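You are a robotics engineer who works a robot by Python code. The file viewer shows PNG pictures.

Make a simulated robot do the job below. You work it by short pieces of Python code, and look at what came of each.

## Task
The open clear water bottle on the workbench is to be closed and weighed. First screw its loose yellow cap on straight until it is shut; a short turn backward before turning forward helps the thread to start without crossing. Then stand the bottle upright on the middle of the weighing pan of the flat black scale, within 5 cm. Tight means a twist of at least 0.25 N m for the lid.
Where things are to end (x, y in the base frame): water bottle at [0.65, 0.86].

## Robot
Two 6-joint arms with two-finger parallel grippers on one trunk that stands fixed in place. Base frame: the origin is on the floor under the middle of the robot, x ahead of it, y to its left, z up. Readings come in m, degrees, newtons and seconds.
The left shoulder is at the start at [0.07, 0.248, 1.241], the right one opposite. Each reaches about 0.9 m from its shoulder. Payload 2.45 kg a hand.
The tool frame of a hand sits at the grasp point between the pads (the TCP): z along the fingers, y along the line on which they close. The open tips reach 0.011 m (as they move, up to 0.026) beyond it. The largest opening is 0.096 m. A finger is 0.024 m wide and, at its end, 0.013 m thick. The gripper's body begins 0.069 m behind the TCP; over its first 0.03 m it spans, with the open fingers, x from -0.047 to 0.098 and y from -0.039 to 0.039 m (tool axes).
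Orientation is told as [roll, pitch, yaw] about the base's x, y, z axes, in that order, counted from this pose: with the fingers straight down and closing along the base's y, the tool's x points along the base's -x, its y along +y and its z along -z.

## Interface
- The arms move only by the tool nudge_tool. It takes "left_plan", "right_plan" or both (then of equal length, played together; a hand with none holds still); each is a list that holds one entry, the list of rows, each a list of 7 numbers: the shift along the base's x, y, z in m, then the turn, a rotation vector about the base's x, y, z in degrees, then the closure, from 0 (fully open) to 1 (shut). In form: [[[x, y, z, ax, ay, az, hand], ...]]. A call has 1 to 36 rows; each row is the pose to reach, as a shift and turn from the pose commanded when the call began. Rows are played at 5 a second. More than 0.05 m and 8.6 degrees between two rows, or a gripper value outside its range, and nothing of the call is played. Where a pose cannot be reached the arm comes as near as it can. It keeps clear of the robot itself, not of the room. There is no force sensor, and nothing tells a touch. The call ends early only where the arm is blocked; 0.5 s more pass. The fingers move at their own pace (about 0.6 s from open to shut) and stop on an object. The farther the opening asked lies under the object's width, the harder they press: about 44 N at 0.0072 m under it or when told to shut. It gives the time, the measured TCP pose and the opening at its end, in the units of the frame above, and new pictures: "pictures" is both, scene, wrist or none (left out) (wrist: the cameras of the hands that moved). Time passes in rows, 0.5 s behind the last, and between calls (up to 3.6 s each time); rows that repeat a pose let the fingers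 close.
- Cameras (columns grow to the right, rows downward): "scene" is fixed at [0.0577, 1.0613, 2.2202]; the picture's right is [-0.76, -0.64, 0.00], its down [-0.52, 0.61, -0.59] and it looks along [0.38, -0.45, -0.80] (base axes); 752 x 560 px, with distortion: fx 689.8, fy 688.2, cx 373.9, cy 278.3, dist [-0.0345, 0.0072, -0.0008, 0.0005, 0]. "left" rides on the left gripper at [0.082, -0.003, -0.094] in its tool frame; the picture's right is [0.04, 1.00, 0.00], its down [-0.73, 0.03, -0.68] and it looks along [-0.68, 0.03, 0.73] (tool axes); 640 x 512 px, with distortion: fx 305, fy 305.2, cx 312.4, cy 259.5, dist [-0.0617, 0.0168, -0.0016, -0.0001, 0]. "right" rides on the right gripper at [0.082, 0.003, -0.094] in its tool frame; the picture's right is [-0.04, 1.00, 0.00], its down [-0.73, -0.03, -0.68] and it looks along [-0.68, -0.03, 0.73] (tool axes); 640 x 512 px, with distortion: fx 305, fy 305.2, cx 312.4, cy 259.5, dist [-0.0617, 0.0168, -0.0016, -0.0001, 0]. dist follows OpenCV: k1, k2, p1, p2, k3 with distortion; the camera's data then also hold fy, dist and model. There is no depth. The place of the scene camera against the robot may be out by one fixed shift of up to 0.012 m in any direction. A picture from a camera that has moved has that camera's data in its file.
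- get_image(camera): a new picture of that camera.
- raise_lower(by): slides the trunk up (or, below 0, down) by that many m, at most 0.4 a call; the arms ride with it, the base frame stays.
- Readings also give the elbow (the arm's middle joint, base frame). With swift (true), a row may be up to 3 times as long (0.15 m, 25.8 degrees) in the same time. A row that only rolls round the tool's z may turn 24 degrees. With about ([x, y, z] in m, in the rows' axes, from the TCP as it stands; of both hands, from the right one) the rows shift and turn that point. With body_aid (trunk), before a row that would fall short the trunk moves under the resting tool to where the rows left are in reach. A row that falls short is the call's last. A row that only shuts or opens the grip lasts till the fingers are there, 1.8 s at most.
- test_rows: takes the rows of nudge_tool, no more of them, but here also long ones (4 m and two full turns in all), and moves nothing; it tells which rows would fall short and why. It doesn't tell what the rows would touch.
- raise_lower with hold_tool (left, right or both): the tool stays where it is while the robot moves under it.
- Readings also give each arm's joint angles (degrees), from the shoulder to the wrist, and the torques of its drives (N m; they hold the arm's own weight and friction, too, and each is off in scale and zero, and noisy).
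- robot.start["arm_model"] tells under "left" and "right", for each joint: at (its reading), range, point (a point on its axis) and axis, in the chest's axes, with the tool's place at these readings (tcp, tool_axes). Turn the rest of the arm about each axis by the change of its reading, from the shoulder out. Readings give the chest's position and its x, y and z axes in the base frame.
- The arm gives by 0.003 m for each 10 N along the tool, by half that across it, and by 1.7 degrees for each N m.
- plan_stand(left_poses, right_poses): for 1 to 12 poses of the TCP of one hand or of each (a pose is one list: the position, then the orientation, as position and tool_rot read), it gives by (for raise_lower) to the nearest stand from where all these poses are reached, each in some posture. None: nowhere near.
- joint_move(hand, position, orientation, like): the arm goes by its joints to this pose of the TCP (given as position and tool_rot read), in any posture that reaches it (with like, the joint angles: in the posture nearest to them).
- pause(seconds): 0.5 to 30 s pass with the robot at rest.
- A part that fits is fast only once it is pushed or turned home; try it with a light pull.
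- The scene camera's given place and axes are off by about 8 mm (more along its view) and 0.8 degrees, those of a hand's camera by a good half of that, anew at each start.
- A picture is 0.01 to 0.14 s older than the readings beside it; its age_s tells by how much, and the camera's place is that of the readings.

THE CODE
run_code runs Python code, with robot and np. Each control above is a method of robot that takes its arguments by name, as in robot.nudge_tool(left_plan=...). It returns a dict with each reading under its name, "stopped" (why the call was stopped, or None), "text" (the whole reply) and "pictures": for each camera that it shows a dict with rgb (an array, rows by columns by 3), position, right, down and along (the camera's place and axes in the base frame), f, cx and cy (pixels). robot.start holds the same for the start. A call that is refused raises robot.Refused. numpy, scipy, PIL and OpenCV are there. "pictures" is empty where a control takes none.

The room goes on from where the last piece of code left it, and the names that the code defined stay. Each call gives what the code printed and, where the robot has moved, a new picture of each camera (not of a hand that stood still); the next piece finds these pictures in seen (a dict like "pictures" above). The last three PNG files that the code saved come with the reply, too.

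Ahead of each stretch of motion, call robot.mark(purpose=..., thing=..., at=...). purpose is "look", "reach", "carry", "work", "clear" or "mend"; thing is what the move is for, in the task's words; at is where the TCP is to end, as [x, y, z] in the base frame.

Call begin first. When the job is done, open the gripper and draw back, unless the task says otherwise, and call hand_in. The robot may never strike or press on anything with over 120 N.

Request:
begin()

```text
The code runs in /workdir/runs/start0.
time_s: 0.0
left_position: [0.5637, 0.2485, 1.2656]
left_tool_rot: [-0.1, 0.2, -0.1]
left_width: 0.0959
left_joint angles: [154.7, 0.0, 0.0, 87.5, 0.0, -66.9, 0.0]
left_joint torques: [17.37, 0.06, -1.06, -7.72, -0.04, 0.01, 0.04]
left_elbow: [0.2595, 0.2493, 1.5663]
right_position: [0.6805, -0.2491, 1.1883]
right_tool_rot: [0.1, 0.1, 0.0]
right_width: 0.096
right_joint angles: [132.1, 0.0, 0.0, 61.0, 0.0, -71.0, 0.0]
right_joint torques: [17.69, -0.08, -1.5, -6.55, -0.15, 0.38, 0.43]
right_elbow: [0.3705, -0.2492, 1.4671]
trunk travel left (down, up): [-0.725, 0.115]
chest position: [0.005, -0.0002, 1.2408]
chest axes: [[1.0, 0.0, -0.0043], [0.0, 1.0, 0.0], [0.0043, 0.0, 1.0]]
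at 0 s; pictures: scene, right, left
```

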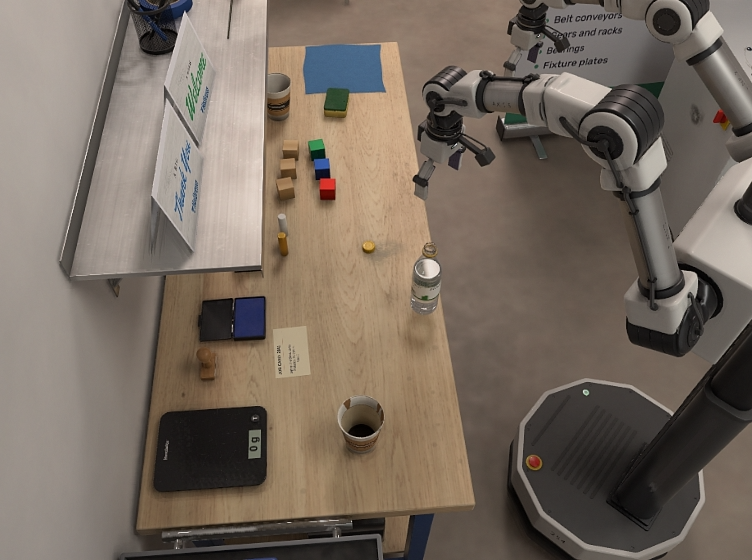

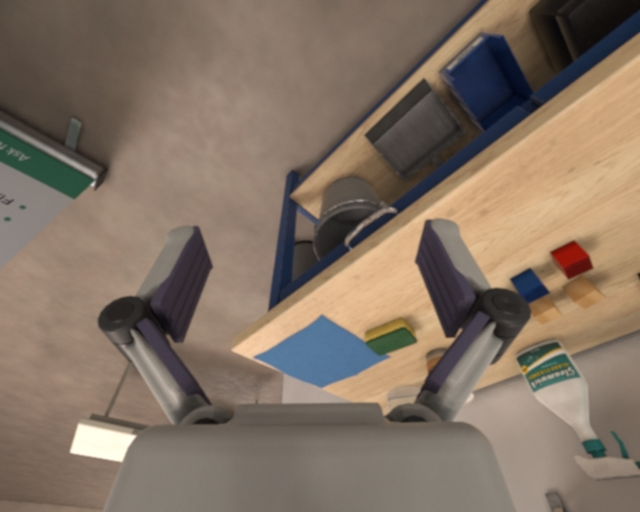

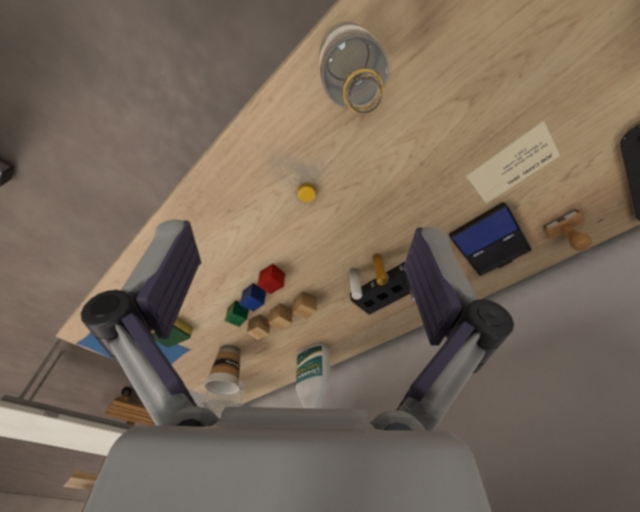

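```python
import numpy as np, cv2, pickle
from PIL import Image
S=robot.start
print(S.keys())
for k,v in S.items():
    if k not in('pictures',): print(k, v)
for c,p in S['pictures'].items():
    print(c,{k:v for k,v in p.items() if k!='rgb'})
    Image.fromarray(p['rgb']).save(f'start_{c}.png')
def crop(rgb,x0,y0,x1,y1,s,name):
    im=Image.fromarray(rgb[y0:y1,x0:x1]).resize(((x1-x0)*s,(y1-y0)*s),Image.BICUBIC); im.save(name)
crop(S['pictures']['scene']['rgb'],340,210,480,330,7,'a.png')
crop(S['pictures']['left']['rgb'],270,10,430,220,5,'b.png')
crop(S['pictures']['scene']['rgb'],130,310,420,510,4,'c.png')
```

```text
dict_keys(['stopped', 'text', 'time_s', 'left_position', 'left_tool_rot', 'left_width', 'left_joint angles', 'left_joint torques', 'left_elbow', 'right_position', 'right_tool_rot', 'right_width', 'right_joint angles', 'right_joint torques', 'right_elbow', 'trunk travel left (down, up)', 'chest position', 'chest axes', 'pictures', 'arm_model'])
stopped None
text time_s: 0.0
left_position: [0.5637, 0.2485, 1.2656]
left_tool_rot: [-0.1, 0.2, -0.1]
left_width: 0.0959
left_joint angles: [154.7, 0.0, 0.0, 87.5, 0.0, -66.9, 0.0]
left_joint torques: [17.37, 0.06, -1.06, -7.72, -0.04, 0.01, 0.04]
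left_elbow: [0.2595, 0.2493, 1.5663]
right_position: [0.6805, -0.2491, 1.1883]
right_tool_rot: [0.1, 0.1, 0.0]
right_width: 0.096
right_joint angles: [132.1, 0.0, 0.0, 61.0, 0.0, -71.0, 0.0]
right_joint torques: [17.69, -0.08, -1.5, -6.55, -0.15, 0.38, 0.43]
right_elbow: [0.3705, -0.2492, 1.4671]
trunk travel left (down, up): [-0.725, 0.115]
chest position: [0.005, -0.0002, 1.2408]
chest axes: [[1.0, 0.0, -0.0043], [0.0, 1.0, 0.0], [0.0043, 0.0, 1.0]]
time_s 0.0
left_position [0.5637, 0.2485, 1.2656]
left_tool_rot [-0.1, 0.2, -0.1]
left_width 0.0959
left_joint angles [154.7, 0.0, 0.0, 87.5, 0.0, -66.9, 0.0]
left_joint torques [17.37, 0.06, -1.06, -7.72, -0.04, 0.01, 0.04]
left_elbow [0.2595, 0.2493, 1.5663]
right_position [0.6805, -0.2491, 1.1883]
right_tool_rot [0.1, 0.1, 0.0]
right_width 0.096
right_joint angles [132.1, 0.0, 0.0, 61.0, 0.0, -71.0, 0.0]
right_joint torques [17.69, -0.08, -1.5, -6.55, -0.15, 0.38, 0.43]
right_elbow [0.3705, -0.2492, 1.4671]
trunk travel left (down, up) [-0.725, 0.115]
chest position [0.005, -0.0002, 1.2408]
chest axes [[1.0, 0.0, -0.0043], [0.0, 1.0, 0.0], [0.0043, 0.0, 1.0]]
arm_model {'left': {'at': [154.67, 0.01, 0.0, 87.55, 0.0, -66.94, 0.0], 'range': [[-66.0, 170.0], [-23.0, 147.0], [0.0, 0.0], [2.0, 144.0], [-164.0, 164.0], [-115.0, 115.0], [-172.0, 172.0]], 'point': [[0.0647, 0.1759, 0.0005], [0.0647, 0.2482, 0.0005], [0.1125, 0.2482, 0.1026], [0.2521, 0.2482, 0.3277], [0.3559, 0.2482, 0.318], [0.5513, 0.2482, 0.2366], [0.5517, 0.2482, 0.1816]], 'axis': [[0.0, -1.0, 0.0], [-0.9057, 0.0, 0.424], [0.0, 0.0, 0.0], [0.0, 1.0, -0.0001], [-0.923, 0.0, 0.3848], [0.0, -1.0, 0.0], [-0.0075, 0.0, 1.0]], 'slides': [False, False, False, False, False, False, False], 'tcp': [0.5528, 0.2482, 0.03], 'tool_axes': [[-1.0, 0.0, -0.0075], [0.0, 1.0,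 0.0], [0.0075, 0.0, -1.0]]}, 'right': {'at': [132.13, 0.0, 0.0, 60.95, 0.0, -70.99, 0.0], 'range': [[-66.0, 170.0], [-23.0, 147.0], [0.0, 0.0], [2.0, 144.0], [-164.0, 164.0], [-115.0, 115.0], [-172.0, 172.0]], 'point': [[0.0647, -0.1759, 0.0005], [0.0647, -0.2483, 0.0005], [0.148, -0.2483, 0.0765], [0.3632, -0.2483, 0.2309], [0.4675, -0.2483, 0.2285], [0.6681, -0.2483, 0.1611], [0.6685, -0.2483, 0.1061]], 'axis': [[0.0, -1.0, 0.0], [0.6739, 0.0, -0.7388], [0.0, 0.0, 0.0], [0.0001, 1.0, 0.0001], [0.9479, 0.0, -0.3186], [0.0, -1.0, 0.0], [0.0075, 0.0, -1.0]], 'slides': [False, False, False, False, False, False, False], 'tcp': [0.6696, -0.2483, -0.0455], 'tool_axes': [[-1.0, 0.0, -0.0075], [0.0, 1.0, 0.0], [0.0075, 0.0, -1.0]]}}
scene {'position': array([0.0577, 1.0613, 2.2202]), 'right': array([-0.7647, -0.6444,  0.    ]), 'down': array([-0.5181,  0.6148, -0.5947]), 'along': array([ 0.3832, -0.4547, -0.804 ]), 'f': 689.8, 'cx': 373.9, 'cy': 278.3, 'fy': 688.2, 'dist': array([-0.0345,  0.0072, -0.0008,  0.0005,  0.    ]), 'model': 'radial', 'age_s': 0.043}
right {'position': array([ 0.598 , -0.2443,  1.2822]), 'right': array([ 0.0389,  0.9992, -0.001 ]), 'down': array([ 0.7348, -0.028 ,  0.6777]), 'along': array([ 0.6771, -0.0271, -0.7354]), 'f': 305.0, 'cx': 312.4, 'cy': 259.5, 'fy': 305.2, 'dist': array([-0.0617,  0.0168, -0.0016, -0.0001,  0.    ]), 'model': 'radial', 'age_s': 0.025}
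left {'position': array([0.4808, 0.2455, 1.3587]), 'right': array([-4.010e-02,  9.992e-01, -2.000e-04]), 'down': array([0.7343, 0.0296, 0.6782]), 'along': array([ 0.6776,  0.0271, -0.7349]), 'f': 305.0, 'cx': 312.4, 'cy': 259.5, 'fy': 305.2, 'dist': array([-0.0617,  0.0168, -0.0016, -0.0001,  0.    ]), 'model': 'radial', 'age_s': 0.043}
at 0 s; pictures: a.png, b.png, c.png
```

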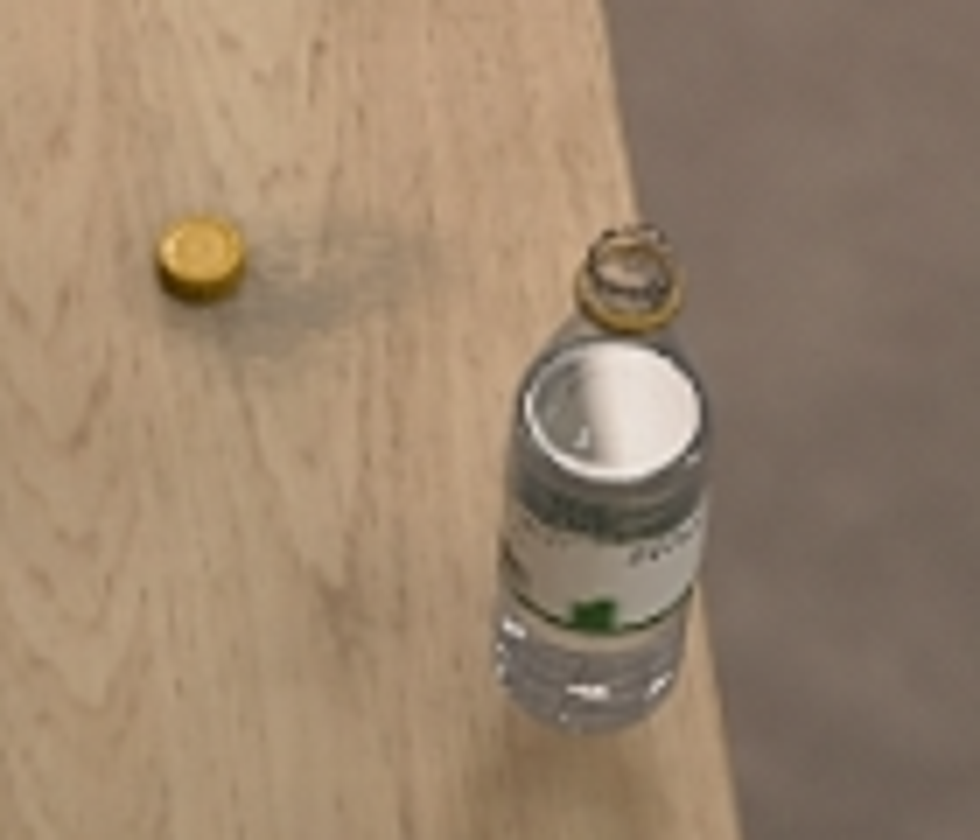

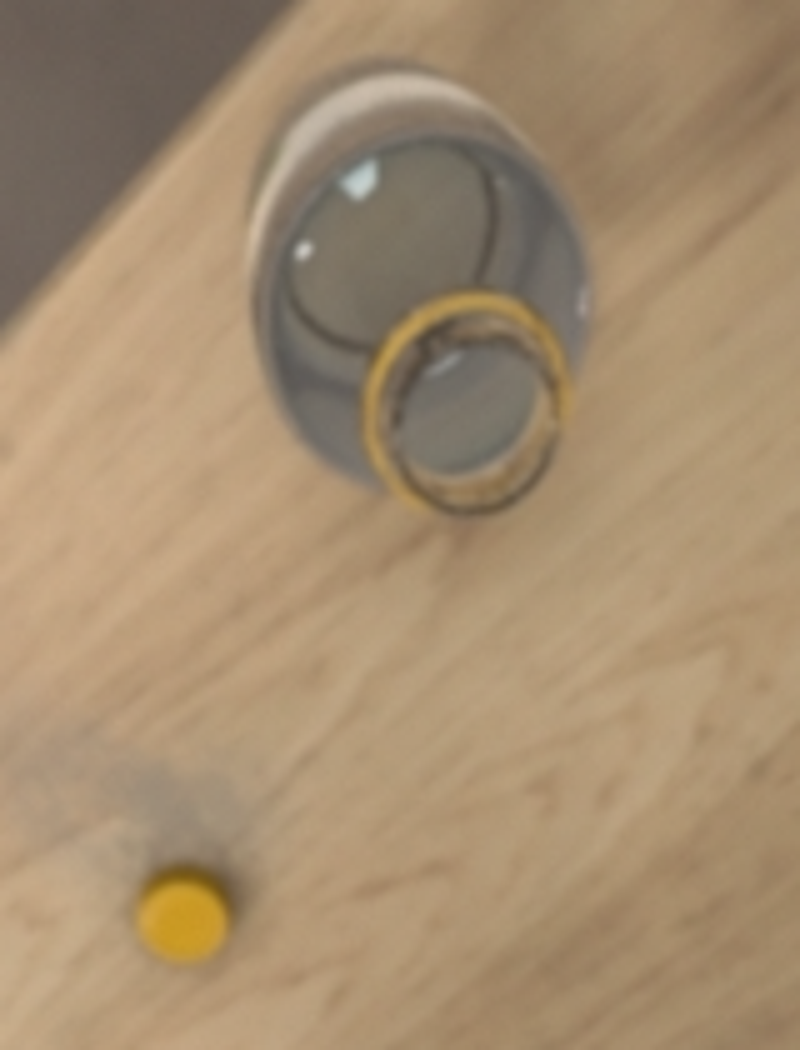

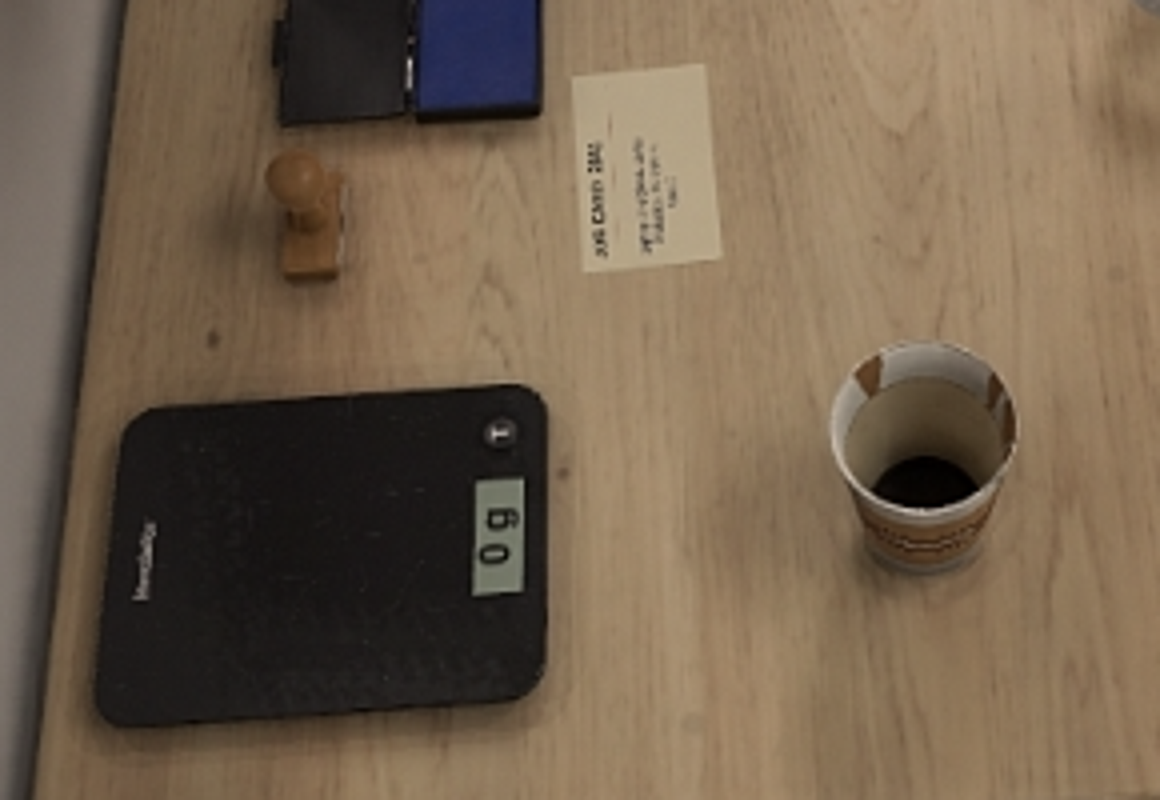

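```python
from scipy.spatial.transform import Rotation as Rot
from scipy.optimize import least_squares
def Kd(p): return np.array([[p['f'],0,p['cx']],[0,p.get('fy',p['f']),p['cy']],[0,0,1.]]), np.array(p['dist'],float)
def Rc(p):
    M=np.array([p['right'],p['down'],p['along']],float); U,_,Vt=np.linalg.svd(M); return U@Vt
def ray(p,u,v):
    K,d=Kd(p)
    x=cv2.undistortPointsIter(np.array([[[u,v]]],float),K,d,None,None,(cv2.TERM_CRITERIA_COUNT|cv2.TERM_CRITERIA_EPS,100,1e-10))[0,0]
    r=Rc(p).T@np.array([x[0],x[1],1.]); return np.array(p['position'],float), r/np.linalg.norm(r)
def proj(p,P):
    K,d=Kd(p); P=np.atleast_2d(np.array(P,float)); X=(P-np.array(p['position']))@Rc(p).T
    uv,_=cv2.projectPoints(X,np.zeros(3),np.zeros(3),K,d); return uv[:,0,:]
def onz(p,u,v,z):
    o,r=ray(p,u,v); return o+r*(z-o[2])/r[2]
def tri(*obs):
    A=np.zeros((3,3));b=np.zeros(3);rs=[]
    for p,u,v in obs:
        o,r=ray(p,u,v);M=np.eye(3)-np.outer(r,r);A+=M;b+=M@o;rs.append((o,M))
    X=np.linalg.solve(A,b); return X,[round(float(np.linalg.norm(M@(X-o))),4) for o,M in rs]
np.set_printoptions(precision=4,suppress=True,linewidth=150)
sc,L0,R0=S['pictures']['scene'],S['pictures']['left'],S['pictures']['right']
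def cc(x0,y0,s,u,v): return (x0+(u+.5)/s-.5,y0+(v+.5)/s-.5)
print('cap',tri((sc,*cc(340,210,7,201,250)),(L0,*cc(270,10,5,183,920))))
print('ring',tri((sc,*cc(340,210,7,629,289)),(L0,*cc(270,10,5,468,402))))
print('mouth',tri((sc,*cc(340,210,7,630,262)),(L0,*cc(270,10,5,474,424))))
crop(L0['rgb'],440,100,640,290,5,'a.png')
crop(L0['rgb'],200,240,420,400,5,'b.png')
crop(sc['rgb'],250,30,420,270,4,'c.png')
```

```text
cap (array([0.7595, 0.2453, 0.8959]), [0.0051, 0.0051])
ring (array([0.5483, 0.2905, 1.0884]), [0.0056, 0.0056])
mouth (array([0.549 , 0.2901, 1.0999]), [0.0059, 0.0059])
at 0 s; pictures: a.png, b.png, c.png
```

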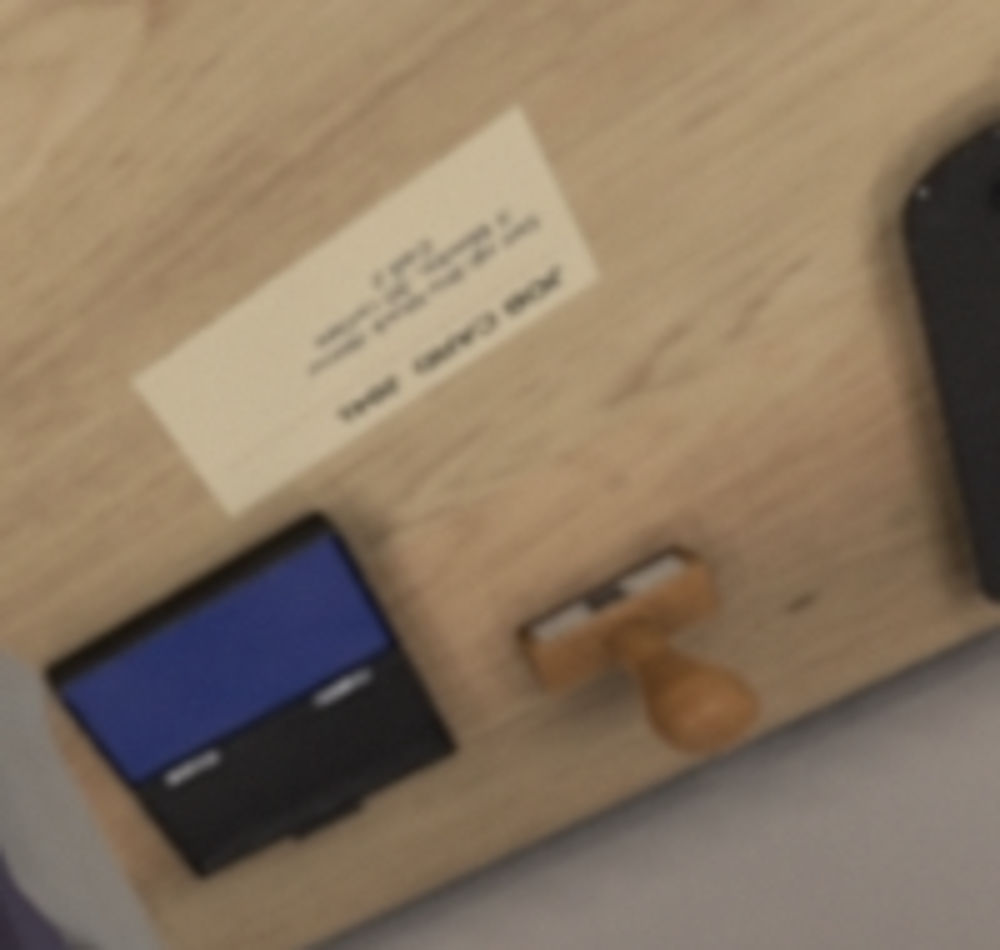

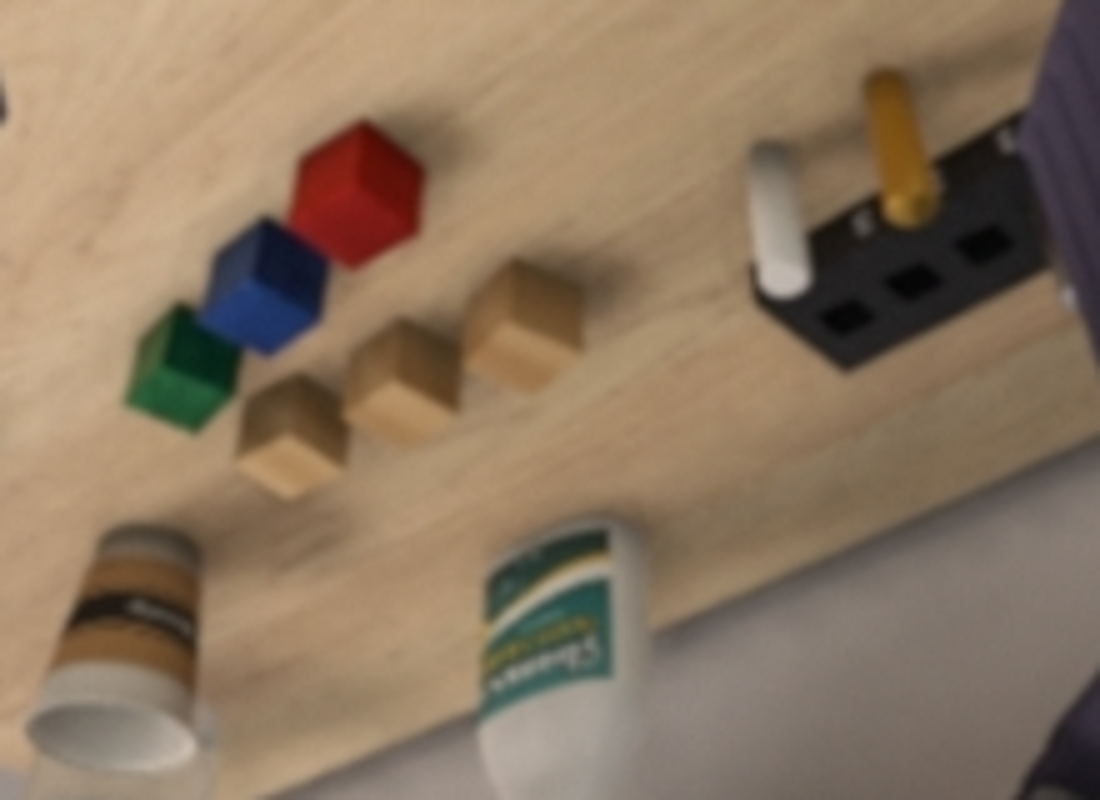

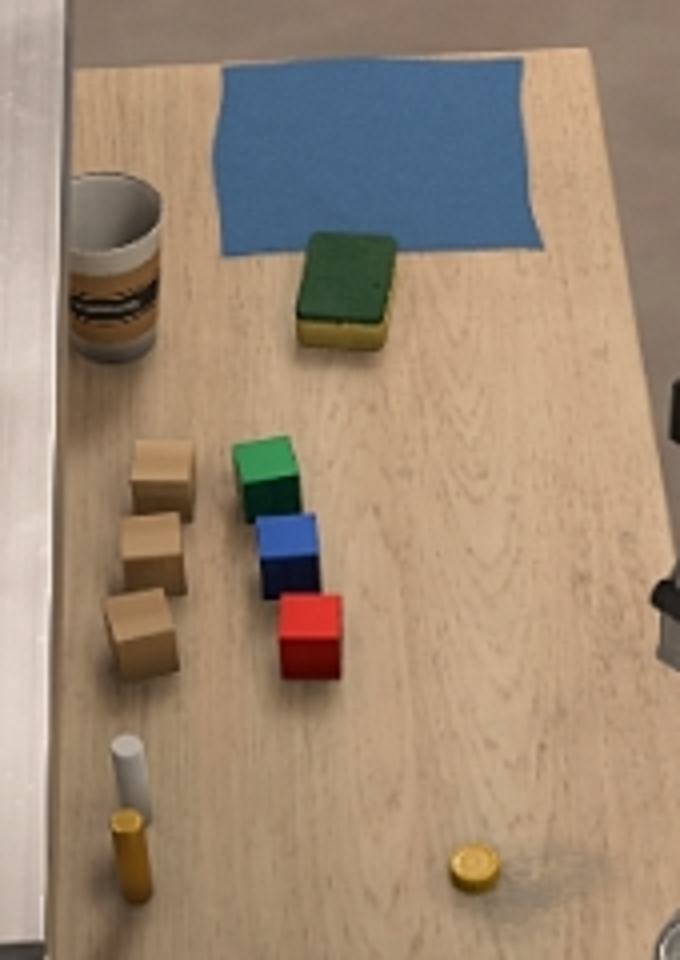

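```python
crop(R0['rgb'],220,290,470,410,5,'a.png')
crop(R0['rgb'],490,220,640,340,7,'b.png')
crop(sc['rgb'],390,50,530,210,6,'c.png')
pts={
'cardBL':[('s',*cc(130,310,4,583,272)),('l',*cc(440,100,5,600,275))],
'cardTL':[('s',*cc(130,310,4,571,77)),('l',*cc(440,100,5,232,516))],
'cardTR':[('s',*cc(130,310,4,706,64)),('l',*cc(440,100,5,133,381))],
'cardBR':[('s',*cc(130,310,4,722,259)),('l',*cc(440,100,5,519,104))],
'knot':[('s',*cc(130,310,4,213,339)),('l',*cc(440,100,5,800,602))],
'stamp':[('s',*cc(130,310,4,293,178)),('l',*cc(440,100,5,705,703))],
'wpeg':[('s',*cc(250,30,4,127,746)),('l',*cc(200,240,5,785,280))],
'opeg':[('s',*cc(250,30,4,127,821)),('l',*cc(200,240,5,911,207))],
}
cams={'s':sc,'l':L0,'r':R0}
for k,o in pts.items(): print(k,tri(*[(cams[c],u,v) for c,u,v in o]))
```

```text
cardBL (array([0.67  , 0.6551, 0.897 ]), [0.0079, 0.0079])
cardTL (array([0.7658, 0.5711, 0.8947]), [0.0067, 0.0067])
cardTR (array([0.7146, 0.5145, 0.8942]), [0.0058, 0.0058])
cardBR (array([0.6196, 0.5997, 0.8954]), [0.0074, 0.0074])
knot (array([0.7913, 0.8121, 0.8979]), [0.0078, 0.0078])
stamp (array([0.7971, 0.7345, 0.9576]), [0.0085, 0.0085])
wpeg (array([0.9486, 0.352 , 0.9598]), [0.0036, 0.0036])
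opeg (array([0.9054, 0.3947, 0.9597]), [0.0045, 0.0045])
at 0 s; pictures: a.png, b.png, c.png
```

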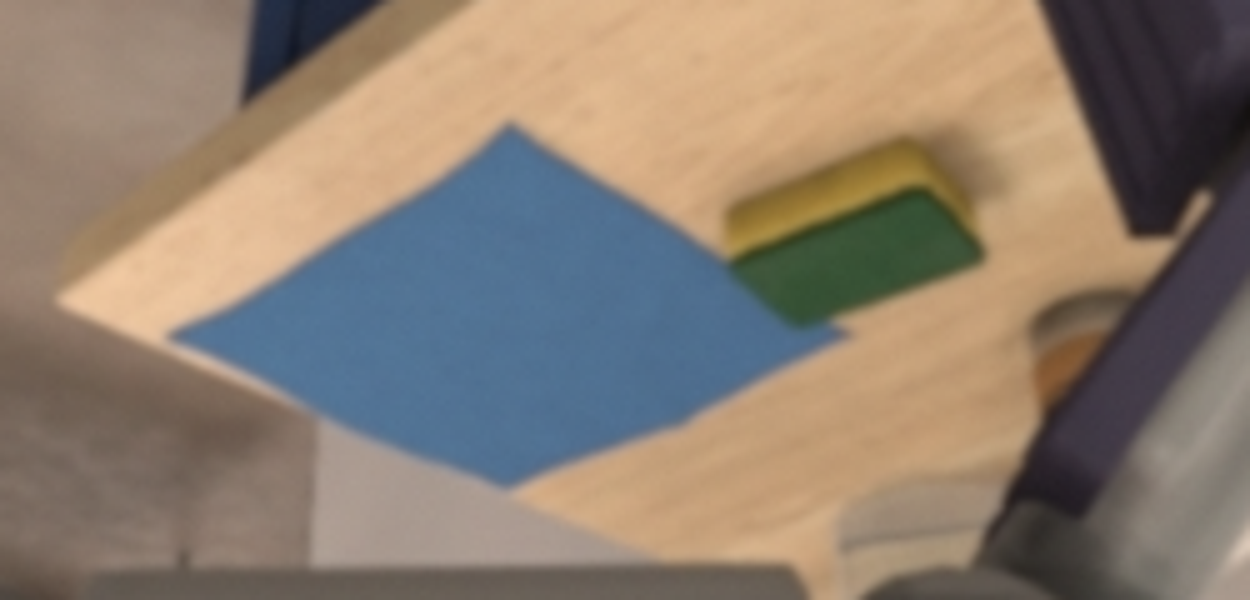

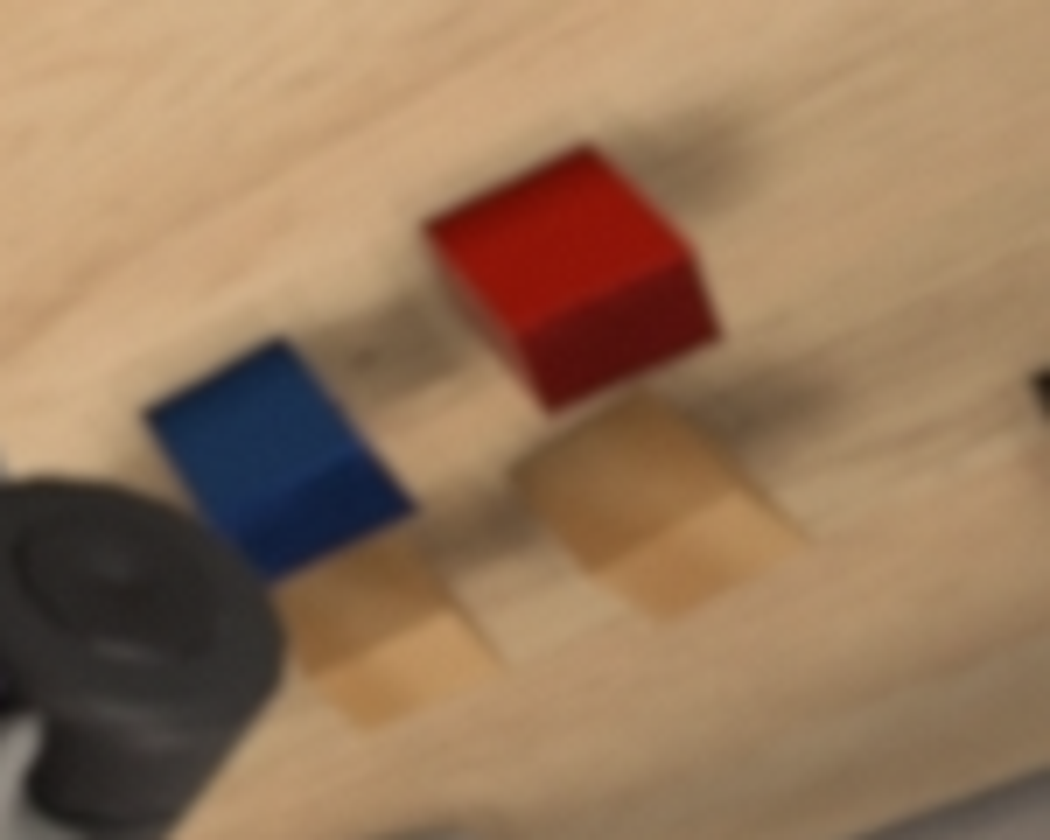

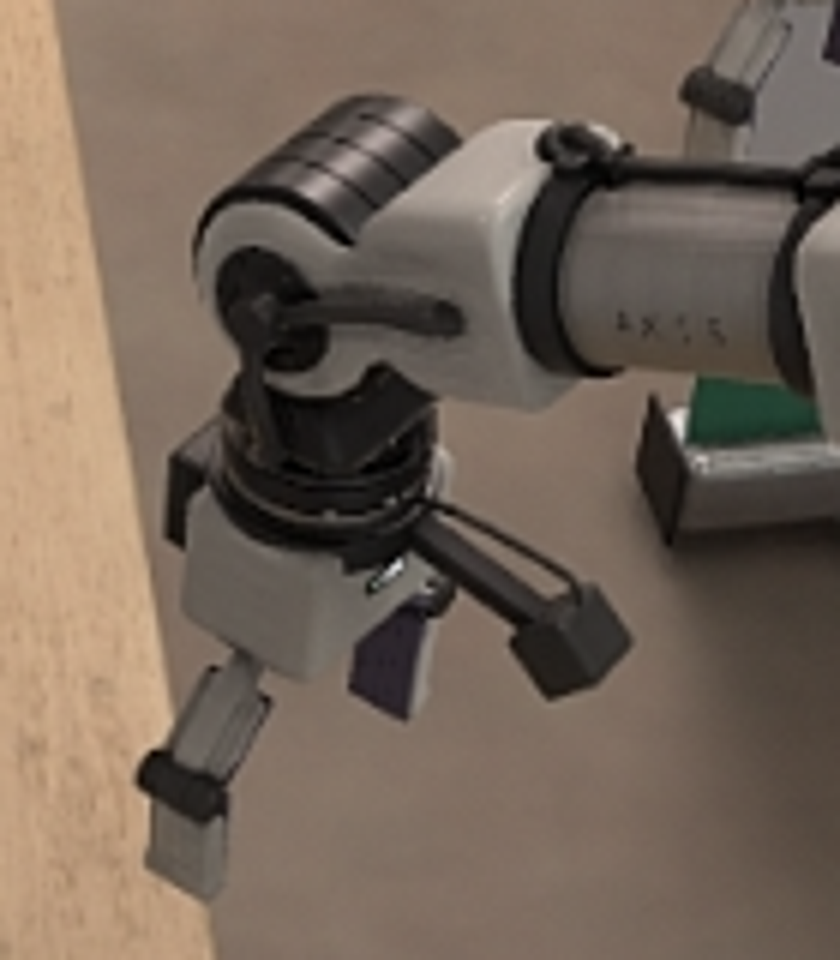

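```python
def s_(u,v): return ('s',*cc(250,30,4,u,v))
def r1(u,v): return ('r',*cc(220,290,5,u,v))
def r2(u,v): return ('r',*cc(490,220,7,u,v))
def l1(u,v): return ('l',*cc(200,240,5,u,v))
pts.update({
'red_tFR':[s_(342,594),r2(520,333),l1(291,218)],
'red_tNR':[s_(342,637),r2(695,252),l1(355,180)],
'red_tFL':[s_(280,594),r2(552,414),l1(353,270)],
'red_tNL':[s_(279,637),r2(722,338),l1(420,230)],
'red_bNR':[s_(340,679),r2(590,143),l1(365,120)],
'cl1':[s_(543,248),r1(511,122)],'cl2':[s_(523,59),r1(165,335)],'cl3':[s_(222,67),r1(508,490)],'cl4':[s_(223,254),r1(852,333)],
'tcorner':[s_(588,48),r1(57,299),('l',55.5,336)],
'cap':[('s',*cc(340,210,7,201,250)),('l',*cc(270,10,5,183,922))],
'ring':[('s',*cc(340,210,7,629,289)),('l',*cc(270,10,5,468,402))],
'mouth':[('s',*cc(340,210,7,630,262)),('l',*cc(270,10,5,474,424))],
})
flat=['cardBL','cardTL','cardTR','cardBR','knot','red_bNR','tcorner','cl1','cl2','cl3','cl4']
known=[((0.5757,0.2005,1.2546),cc(390,50,6,350,685)),((0.5517,0.2005,1.2546),cc(390,50,6,405,720)),
       ((0.5757,0.3075,1.2546),cc(390,50,6,146,865)),((0.5517,0.3075,1.2546),cc(390,50,6,212,900))]
def adj(p,d):
    q=dict(p); R=Rot.from_rotvec(d[3:]).as_matrix()
    q['position']=np.array(p['position'])+d[:3]
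    for k in('right','down','along'): q[k]=R@np.array(p[k])
    return q
names=list(pts)
X0=np.array([tri(*[(cams[c],u,v) for c,u,v in pts[k]])[0] for k in names])
def res(x):
    C={c:adj(cams[c],x[6*i:6*i+6]) for i,c in enumerate('slr')}
    zt=x[18]; X=x[19:].reshape(-1,3); r=[]
    for k,P in zip(names,X):
        for c,u,v in pts[k]: r+=list((proj(C[c],P)[0]-[u,v])/0.5)
        if k in flat: r.append((P[2]-zt-(0.002 if k.startswith('cl') else 0))/0.001)
    for P,uv in known: r+=list((proj(C['s'],P)[0]-uv)/1.2)
    r+=list(x[0:3]/0.008)+list(x[3:6]/np.radians(0.5))
    for i in(1,2): r+=list(x[6*i:6*i+3]/0.003)+list(x[6*i+3:6*i+6]/np.radians(0.3))
    return np.array(r)
o=least_squares(res,np.r_[np.zeros(18),0.89,X0.ravel()])
x=o.x;print(o.cost,len(o.fun)); 
for i,c in enumerate('slr'): print(c,x[6*i:6*i+3],np.degrees(x[6*i+3:6*i+6]))
zt=x[18];print('table',zt, 'sd',np.sqrt(np.linalg.inv(o.jac.T@o.jac)[18,18]))
PX=dict(zip(names,x[19:].reshape(-1,3)))
for k in names: print(k,PX[k])
C={c:adj(cams[c],x[6*i:6*i+6]) for i,c in enumerate('slr')}; dsc=x[:6].copy()
s2=C['s']
print('edge',[onz(s2,*uv,zt) for uv in[(475,505),(398,42),(137,530),(165,280)]])
print('scale',[onz(s2,*cc(130,310,4,*uv),zt+0.018) for uv in[(122,410),(547,382),(547,695),(93,722),(325,552)]])
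print('cup base',onz(s2,*cc(130,310,4,922,530),zt),[onz(s2,*cc(130,310,4,925,430),zt+h) for h in(.09,.11,.13)])
print('bottle base',onz(s2,*cc(340,210,7,588,665),zt))
print('shelf',[onz(s2,*uv,1.35) for uv in[(262,270),(70,277),(268,0)]])
```

```text
13.309966396282173 133
s [-0.0094 -0.0015 -0.0047] [-0.3445  0.253   0.2024]
l [-0.0018  0.0008  0.0002] [-0.1782 -0.0316 -0.2965]
r [-0.0019 -0.0002 -0.0025] [-0.2458  0.0783  0.1825]
table 0.896772367107577 sd 0.0030592273991623957
cardBL [0.6619 0.6491 0.8971]
cardTL [0.7564 0.5651 0.8968]
cardTR [0.7057 0.5091 0.8968]
cardBR [0.6116 0.594  0.8966]
knot [0.7831 0.8051 0.8968]
stamp [0.7882 0.7278 0.9571]
wpeg [0.9343 0.3484 0.9659]
opeg [0.8923 0.3905 0.9649]
red_tFR [0.9415 0.1488 0.9357]
red_tNR [0.9172 0.1765 0.9356]
red_tFL [0.9718 0.1733 0.9349]
red_tNL [0.9473 0.2017 0.9341]
red_bNR [0.9187 0.1774 0.8968]
cl1 [ 1.0978 -0.2451  0.8985]
cl2 [ 1.2618 -0.416   0.8989]
cl3 [ 1.4362 -0.2517  0.8988]
cl4 [ 1.2722 -0.0822  0.8987]
tcorner [ 1.2328 -0.4633  0.8966]
cap [0.7471 0.2437 0.9053]
ring [0.5405 0.2881 1.0916]
mouth [0.541  0.2876 1.1033]
edge [array([0.1749, 0.5956, 0.8968]), array([ 1.2287, -0.4652,  0.8968]), array([0.6302, 1.0486, 0.8968]), array([1.0483, 0.6347, 0.8968])]
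scale [array([0.7773, 0.8659, 0.9148]), array([0.6229, 0.7119, 0.9148]), array([0.5039, 0.8289, 0.9148]), array([0.6595, 0.9807, 0.9148]), array([0.64  , 0.8496, 0.9148])]
cup base [0.4274 0.6415 0.8968] [array([0.4342, 0.6303, 0.9868]), array([0.4279, 0.6373, 1.0068]), array([0.4216, 0.6443, 1.0268])]
bottle base [0.538  0.2902 0.8968]
shelf [array([0.6037, 0.6683, 1.35  ]), array([0.8229, 0.8747, 1.35  ]), array([1.1449, 0.126 , 1.35  ])]
at 0 s; pictures: none, as the robot has not moved
```

```python
AM=S['arm_model']
R00=np.diag([-1.,1,-1])
def Rtool(rpy): return Rot.from_euler('xyz',rpy,degrees=True).as_matrix()@R00
def rpy_of(R): return Rot.from_matrix(R@R00.T).as_euler('xyz',degrees=True)
def fk(h,q,full=False):
    m=AM[h];R=np.eye(3);t=np.zeros(3);P=[]
    for i in range(7):
        a=np.array(m['axis'][i],float);p=np.array(m['point'][i],float);P.append(R@p+t)
        if np.linalg.norm(a)<.1: continue
        Ri=Rot.from_rotvec(a/np.linalg.norm(a)*np.radians(q[i]-m['at'][i])).as_matrix()
        t=t+R@(p-Ri@p);R=R@Ri
    T=np.array(m['tool_axes']).T
    out=(R@np.array(m['tcp'])+t,R@T)
    return out+(np.array(P),) if full else out
CH=np.array(S['chest position']);CA=np.array(S['chest axes']).T
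for h in('left','right'):
    p,R=fk(h,S[h+'_joint angles']);print(h,CA@p+CH,rpy_of(CA@R),S[h+'_position'],S[h+'_tool_rot'])
def ik(h,P,R,q0,dz=0):
    rg=np.array(AM[h]['range']);idx=[0,1,3,4,5,6]
    ch=CH+[0.005,0,dz-0.002]
    def f(x):
        q=np.zeros(7);q[idx]=x;p,Rr=fk(h,q)
        return np.r_[(CA@p+ch-P)*1000,np.degrees(Rot.from_matrix(CA@Rr@R.T).as_rotvec())*3]
    x0=np.clip(np.array(q0,float)[idx],rg[idx,0]+.01,rg[idx,1]-.01)
    o=least_squares(f,x0,bounds=(rg[idx,0],rg[idx,1]));q=np.zeros(7);q[idx]=o.x
    return q,np.linalg.norm(o.fun)
def side(az,dn):
    az,dn=np.radians([az,dn]);z=np.array([np.cos(az)*np.cos(dn),np.sin(az)*np.cos(dn),-np.sin(dn)])
    y=np.array([-np.sin(az),np.cos(az),0]);x=np.cross(y,z);return np.array([x,y,z]).T
print(side(0,90),side(0,0),rpy_of(side(0,0)))
for az in (50,70,90):
    print('right at bottle now',az,robot.plan_stand(right_poses=[[0.54,0.288,0.99,*rpy_of(side(az,10))]])['text'])
print('left cap',robot.plan_stand(left_poses=[[0.747,0.244,0.923,0,0,0]])['text'])
print('left scale vertical',robot.plan_stand(left_poses=[[0.65,0.86,1.14,0,0,0]])['text'])
print('left scale side',robot.plan_stand(left_poses=[[0.65,0.86,1.05,*rpy_of(side(46,25))]])['text'])
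```

```text
left [0.5583 0.248  1.2689] [ 0.009  -0.3033 -0.0043] [0.5637, 0.2485, 1.2656] [-0.1, 0.2, -0.1]
right [ 0.6741 -0.2485  1.1918] [ 0.     -0.0933  0.    ] [0.6805, -0.2491, 1.1883] [0.1, 0.1, 0.0]
solution.py:74: UserWarning: Gimbal lock detected. Setting third angle to zero since it is not possible to uniquely determine all angles.
[[-1. -0.  0.]
 [ 0.  1.  0.]
 [-0.  0. -1.]] [[-0. -0.  1.]
 [ 0.  1.  0.]
 [-1.  0. -0.]] [  0. -90.   0.]
right at bottle now 50 by: None
right at bottle now 70 by: None
right at bottle now 90 by: None
left cap by: None
left scale vertical by: None
left scale side by: None
at 0 s; pictures: scene
```

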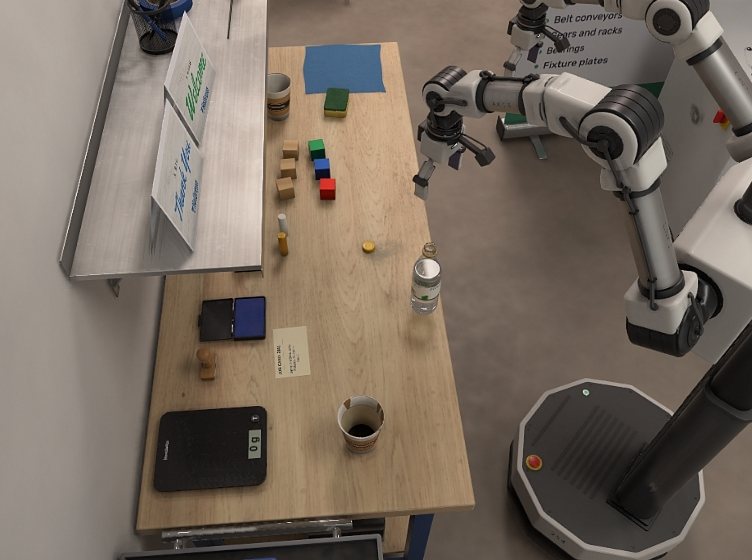

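```python
import warnings; warnings.filterwarnings('ignore')
qL=S['left_joint angles'];qR=S['right_joint angles']
for dz in(0,-0.05,-0.1,-0.15):
    print('cap',dz,ik('left',np.array([0.747,0.244,0.923]),side(0,90),[110,0,0,40,0,-100,0],dz))
for dn in (80,70,60):
    print('cap tilt',dn,ik('left',np.array([0.747,0.244,0.923]),side(0,dn),[110,0,0,40,0,-100,0],-0.1), robot.plan_stand(left_poses=[[0.747,0.244,0.923,*rpy_of(side(0,dn))]])['text'])
for xx in (0.70,0.72,0.73,0.74,0.745):
    print(xx,robot.plan_stand(left_poses=[[xx,0.244,0.923,0,0,0]])['text'])
for az in(30,46,60):
  for dn in(0,10,25):
    print('scale',az,dn,ik('left',np.array([0.65,0.86,1.05]),side(az,dn),[110,40,0,40,0,0,0],-0.1),robot.plan_stand(left_poses=[[0.65,0.86,1.05,*rpy_of(side(az,dn))]])['text'])
```

```text
cap 0 (array([ 93.7309,  -0.3379,   0.    ,  28.6421,   0.0282, -65.0921,   0.3304]), np.float64(9.338858279095218e-13))
cap -0.05 (array([100.501 ,  -0.3449,   0.    ,  34.3464,   0.0733, -66.1578,   0.3148]), np.float64(1.192370664730402e-13))
cap -0.1 (array([105.6439,  -0.3478,   0.    ,  36.3304,   0.1052, -69.3166,   0.3028]), np.float64(1.4064055139271096e-12))
cap -0.15 (array([109.5035,  -0.3465,   0.    ,  35.4501,   0.1255, -74.0564,   0.2968]), np.float64(2.7663404213980793e-13))
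cap tilt 80 (array([114.1094,  -0.3897,   0.    ,  55.9368,   0.1331, -48.1758,   0.2963]), np.float64(8.361608336539726e-11)) by: -0.1
cap tilt 70 (array([118.9909,  -0.4355,   0.    ,  69.1249,   0.1424, -29.8692,   0.3153]), np.float64(3.393737576681361e-13)) by: -0.1
cap tilt 60 (array([121.7513,  -0.4841,   0.    ,  79.2444,   0.0729, -12.5101,   0.4223]), np.float64(5.755063676067394e-13)) by: -0.1
0.7 by: -0.1
0.72 by: -0.1
0.73 by: None
0.74 by: None
0.745 by: None
scale 30 0 (array([114.6873,  57.5986,   0.    ,  49.2217, -44.544 ,  34.4056,  16.4967]), np.float64(5.305209000861613e-13)) by: -0.2
scale 30 10 (array([120.5174,  58.1735,   0.    ,  49.7309, -55.0084,  20.7022,  22.464 ]), np.float64(4.791435407143914e-13)) by: -0.1
scale 30 25 (array([121.8102,  55.9624,   0.    ,  42.6886,  38.3011, -10.6442, -70.4169]), np.float64(4.667113552386439e-13)) by: None
scale 46 0 (array([115.5975,  52.8686,   0.    ,  54.6262,  -6.1728,  37.2791, -15.2677]), np.float64(2.900968498740971e-13)) by: -0.2
scale 46 10 (array([120.8561,  53.4483,   0.    ,  55.0085,   2.946 ,  25.0293, -27.1586]), np.float64(2.551338194741115e-13)) by: -0.1
scale 46 25 (array([ 122.8369,   51.9916,    0.    ,   48.3196, -109.4361,  -10.0934,   86.157 ]), np.float64(3.611374904955163e-13)) by: None
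scale 60 0 (array([111.3331,  46.7637,   0.    ,  51.3291,  22.0258,  42.6388, -32.47  ]), np.float64(3.414824076273742e-13)) by: -0.2
scale 60 10 (array([116.143 ,  47.335 ,   0.    ,  51.7864,  34.1114,  33.4719, -46.2339]), np.float64(2.515997010325033e-13)) by: -0.1
scale 60 25 (array([ 118.1494,   46.7116,    0.    ,   44.8978, -102.1693,  -23.6744,   90.961 ]), np.float64(3.708182131575269e-13)) by: None
at 0 s; pictures: scene
```

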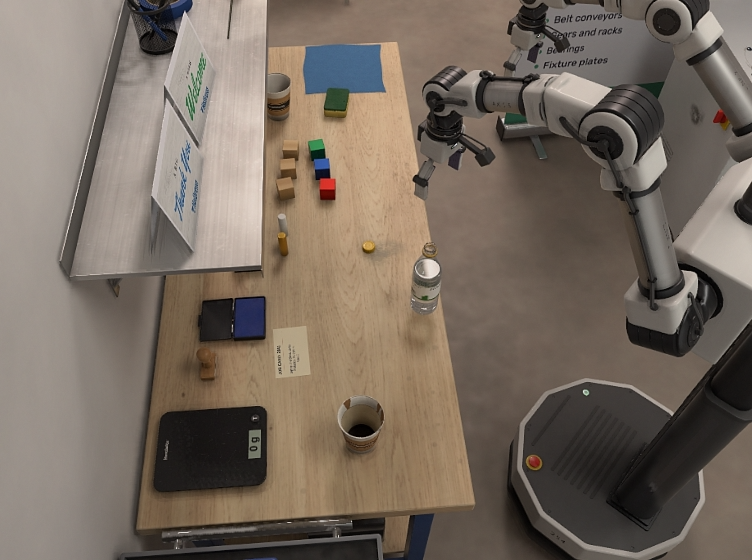

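```python
pL=np.array(S['left_position']);pR=np.array(S['right_position'])
def row(p0,R0_,P,R,c): return [*map(float,np.array(P)-p0),*map(float,np.degrees(Rot.from_matrix(R@R0_.T).as_rotvec())),float(c)]
RL=Rtool(S['left_tool_rot']);RR=Rtool(S['right_tool_rot'])
print(robot.test_rows(left_plan=[[row(pL,RL,[0.747,0.244,1.0],side(0,90),0),row(pL,RL,[0.747,0.244,0.923],side(0,90),0)]])['text'])
print(robot.test_rows(left_plan=[[row(pL,RL,[0.68,0.3,1.1],side(0,70),0),row(pL,RL,[0.65,0.6,1.1],side(30,20),0),row(pL,RL,[0.65,0.86,1.05],side(46,10),0)]])['text'])
for b in[(0.66,0.18),(0.68,0.16),(0.70,0.14)]:
  for az in(60,75,90):
    for dn in(10,25):
      q,e=ik('right',np.array([*b,1.0]),side(az,dn),[90,0,0,70,60,60,0],-0.1)
      print(b,az,dn,q.round(0),round(e,1),robot.plan_stand(right_poses=[[*b,1.0,*rpy_of(side(az,dn))]])['text'])
```

```text
every row is in reach
left hand would fall short: row 2, 3 (row 2: joint 4 at its end (1 is at the shoulder); short by 0.041 m and 8.0 degrees; another posture of the arm reaches the last pose; with body_aid the robot looks for a place from which the rows are in reach)
(0.66, 0.18) 60 10 [112. -23.   0.  70. -59.  67.  40.] 58.2 by: None
(0.66, 0.18) 60 25 [115. -23.   0.  67. -75.  58.  58.] 65.3 by: None
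(0.66, 0.18) 75 10 [110. -23.   0.  64. -68.  68.  45.] 28.4 by: None
(0.66, 0.18) 75 25 [113. -23.   0.  61. -84.  61.  60.] 38.0 by: None
(0.66, 0.18) 90 10 [107. -23.   0.  56. -79.  71.  51.] 0.6 by: -0.1
(0.66, 0.18) 90 25 [110. -23.   0.  51. -95.  66.  64.] 12.9 by: None
(0.68, 0.16) 60 10 [113. -23.   0.  72. -56.  64.  39.] 38.7 by: None
(0.68, 0.16) 60 25 [117. -23.   0.  69. -73.  54.  56.] 45.8 by: None
(0.68, 0.16) 75 10 [112. -23.   0.  67. -65.  65.  43.] 8.2 by: 0.0
(0.68, 0.16) 75 25 [115. -23.   0.  63. -83.  57.  59.] 17.9 by: None
(0.68, 0.16) 90 10 [105. -20.   0.  51. -82.  71.  54.] 0.0 by: -0.2
(0.68, 0.16) 90 25 [110. -22.   0.  51. -96.  64.  64.] 0.0 by: -0.1
(0.7, 0.14) 60 10 [114. -23.   0.  73. -53.  61.  37.] 19.6 by: 0.1
(0.7, 0.14) 60 25 [118. -23.   0.  70. -71.  50.  55.] 26.7 by: 0.1
(0.7, 0.14) 75 10 [111. -21.   0.  65. -67.  64.  44.] 0.0 by: -0.1
(0.7, 0.14) 75 25 [116. -23.   0.  64. -82.  54.  58.] 0.0 by: 0.0
(0.7, 0.14) 90 10 [102. -17.   0.  44. -86.  72.  58.] 0.0 by: None
(0.7, 0.14) 90 25 [ 107.  -19.    0.   45. -100.   66.   68.] 0.0 by: None
at 0 s; pictures: scene
```

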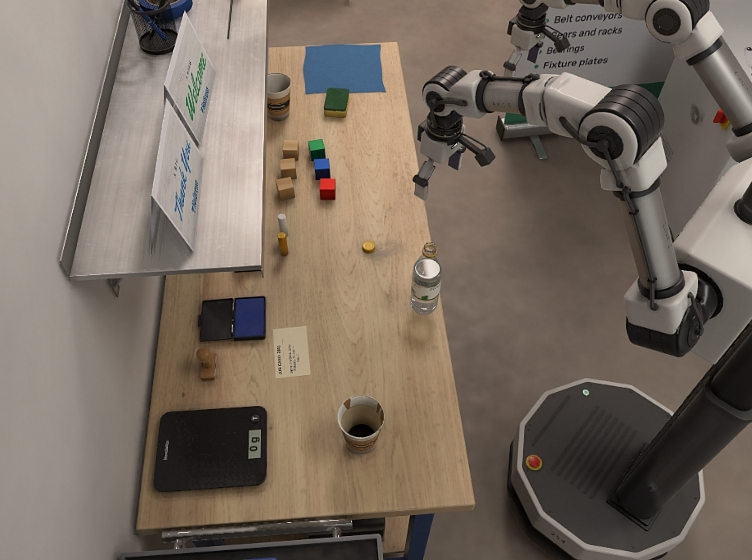

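```python
from scipy.spatial.transform import Slerp
from scipy.interpolate import CubicSpline, PchipInterpolator
def Rz(a): return Rot.from_euler('z',a,degrees=True).as_matrix()
def down(yaw): return Rz(yaw)@R00
def sidetop(az,dn): return side(az,dn)@np.diag([-1.,-1,1])
cmd={'left':[pL.copy(),R00.copy(),0.],'right':[pR.copy(),R00.copy(),0.]}
def ease(n,k=0.3):
    t=np.linspace(0,1,2001);v=np.minimum(1,np.minimum(t,1-t)/k);v=np.sin(v*np.pi/2)**1.0;s=np.cumsum(v);s/=s[-1]
    return np.interp(np.arange(1,n+1)/n,t,s)
def seg(A,B,n,k=0.3):
    rv=Rot.from_matrix(B[1]@A[1].T).as_rotvec()
    return [[np.array(A[0])+(np.array(B[0])-np.array(A[0]))*s,Rot.from_rotvec(rv*s).as_matrix()@A[1],A[2]+(B[2]-A[2])*s] for s in ease(n,k)]
def rows_of(h,path,base=None):
    b=base or cmd[h];out=[];prev=np.zeros(3)
    for P,R,c in path:
        rv=Rot.from_matrix(R@b[1].T).as_rotvec();a=np.linalg.norm(rv)
        if a>1e-6:
            cand=[rv/a*(a+2*np.pi*k) for k in(-1,0,1)];rv=min(cand,key=lambda v:np.linalg.norm(v-prev))
        prev=rv
        out.append([*map(float,np.array(P)-b[0]),*map(float,np.degrees(rv)),float(np.clip(c,0,1))])
    return out
def steps(h,path):
    pp=[cmd[h]]+path
    return max(np.linalg.norm(np.array(a[0])-b[0]) for a,b in zip(pp,pp[1:])),max(np.degrees(Rot.from_matrix(a[1]@b[1].T).magnitude()) for a,b in zip(pp,pp[1:]))
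def jpath(h,path,q,every=3,dz=0):
    for i,(P,R,c) in enumerate(path):
        q,e=ik(h,np.array(P),R,q,dz)
        if i%every==0 or i==len(path)-1: print(i,np.array(P),q.round(0),round(e,1))
    return q
SP=np.array([0.705,0.13]);AZ=72
Rr=sidetop(AZ,0);ap=Rr[:,2]
pre=[np.array([*SP,1.06])-0.11*ap,Rr,0.]
pr=seg(cmd['right'],pre,22,0.25);print(steps('right',pr))
q=jpath('right',pr+[[np.array([*SP,1.025]),Rr,0]],qR)
print(robot.test_rows(right_plan=[rows_of('right',pr+[[np.array([*SP,1.025]),Rr,0]])])['text'])
pl=[[np.array(P),down(y),0] for P,y in[((0.541,0.288,1.11),0),((*SP,1.14),0),((*SP,1.17),0),((0.747,0.244,1.1),0),((0.747,0.244,0.923),0),((0.747,0.244,1.15),0),((*SP,1.16),100),((*SP,1.13),165),((*SP,1.13),60),((*SP,1.13),-60),((*SP,1.13),-160)]]
jpath('left',pl,qL,1)
print(robot.test_rows(left_plan=[rows_of('left',pl)])['text'])
print(proj(L0,[pL+RL@np.array([a,b,0.011]) for a in(.012,-.012) for b in(-.048,.048)]))
```

```text
(np.float64(0.016838340930597013), np.float64(7.27010836002145))
0 [ 0.6804 -0.2469  1.1873] [131.   0.   0.  60.   1. -72.   0.] 0.0
3 [ 0.6794 -0.2178  1.1737] [127.   0.   0.  54.  10. -79.   7.] 0.0
6 [ 0.6779 -0.1728  1.1526] [121.   1.   0.  49.  25. -85.  17.] 0.0
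9 [ 0.6763 -0.127   1.1312] [117.   2.   0.  52.  41. -84.  25.] 0.0
12 [ 0.6747 -0.0813  1.1099] [115.   1.   0.  60.  60. -79.  29.] 0.0
15 [ 0.6731 -0.0355  1.0885] [112.  -2.   0.  70.  82. -77.  28.] 0.0
18 [0.6716 0.007  1.0686] [109.  -7.   0.  78. 105. -78.  26.] 0.0
21 [0.671  0.0254 1.06  ] [108. -10.   0.  80. 116. -80.  26.] 0.0
22 [0.705 0.13  1.025] [ 97. -19.   0.  58. 121. -70.  33.] 0.0
every row is in reach
0 [0.541 0.288 1.11 ] [146.   7.   0. 104.  -9. -42.   3.] 0.0
1 [0.705 0.13  1.14 ] [122. -11.   0.  50.   6. -72.   8.] 0.0
2 [0.705 0.13  1.17 ] [124. -11.   0.  47.   6. -77.   8.] 0.0
3 [0.747 0.244 1.1  ] [111.  -0.   0.  34.   0. -77.   0.] 0.0
4 [0.747 0.244 0.923] [ 94.  -0.   0.  29.   0. -65.   0.] 0.0
5 [0.747 0.244 1.15 ] [112.  -0.   0.  27.   0. -85.   0.] 0.0
6 [0.705 0.13  1.16 ] [123. -11.   0.  48.   6. -75. 108.] 0.0
7 [0.705 0.13  1.13 ] [122. -11.   0.  51.   7. -71. 172.] 1.6
8 [0.705 0.13  1.13 ] [122. -11.   0.  50.   6. -71.  68.] 0.0
9 [0.705 0.13  1.13 ] [122. -11.   0.  50.   6. -71. -52.] 0.0
10 [0.705 0.13  1.13 ] [ 122.  -11.    0.   50.    6.  -71. -152.] 0.0
every row is in reach
[[195.2146 210.6488]
 [427.8311 218.5719]
 [206.4789 254.4288]
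 [412.7297 260.6054]]
at 0 s; pictures: scene
```

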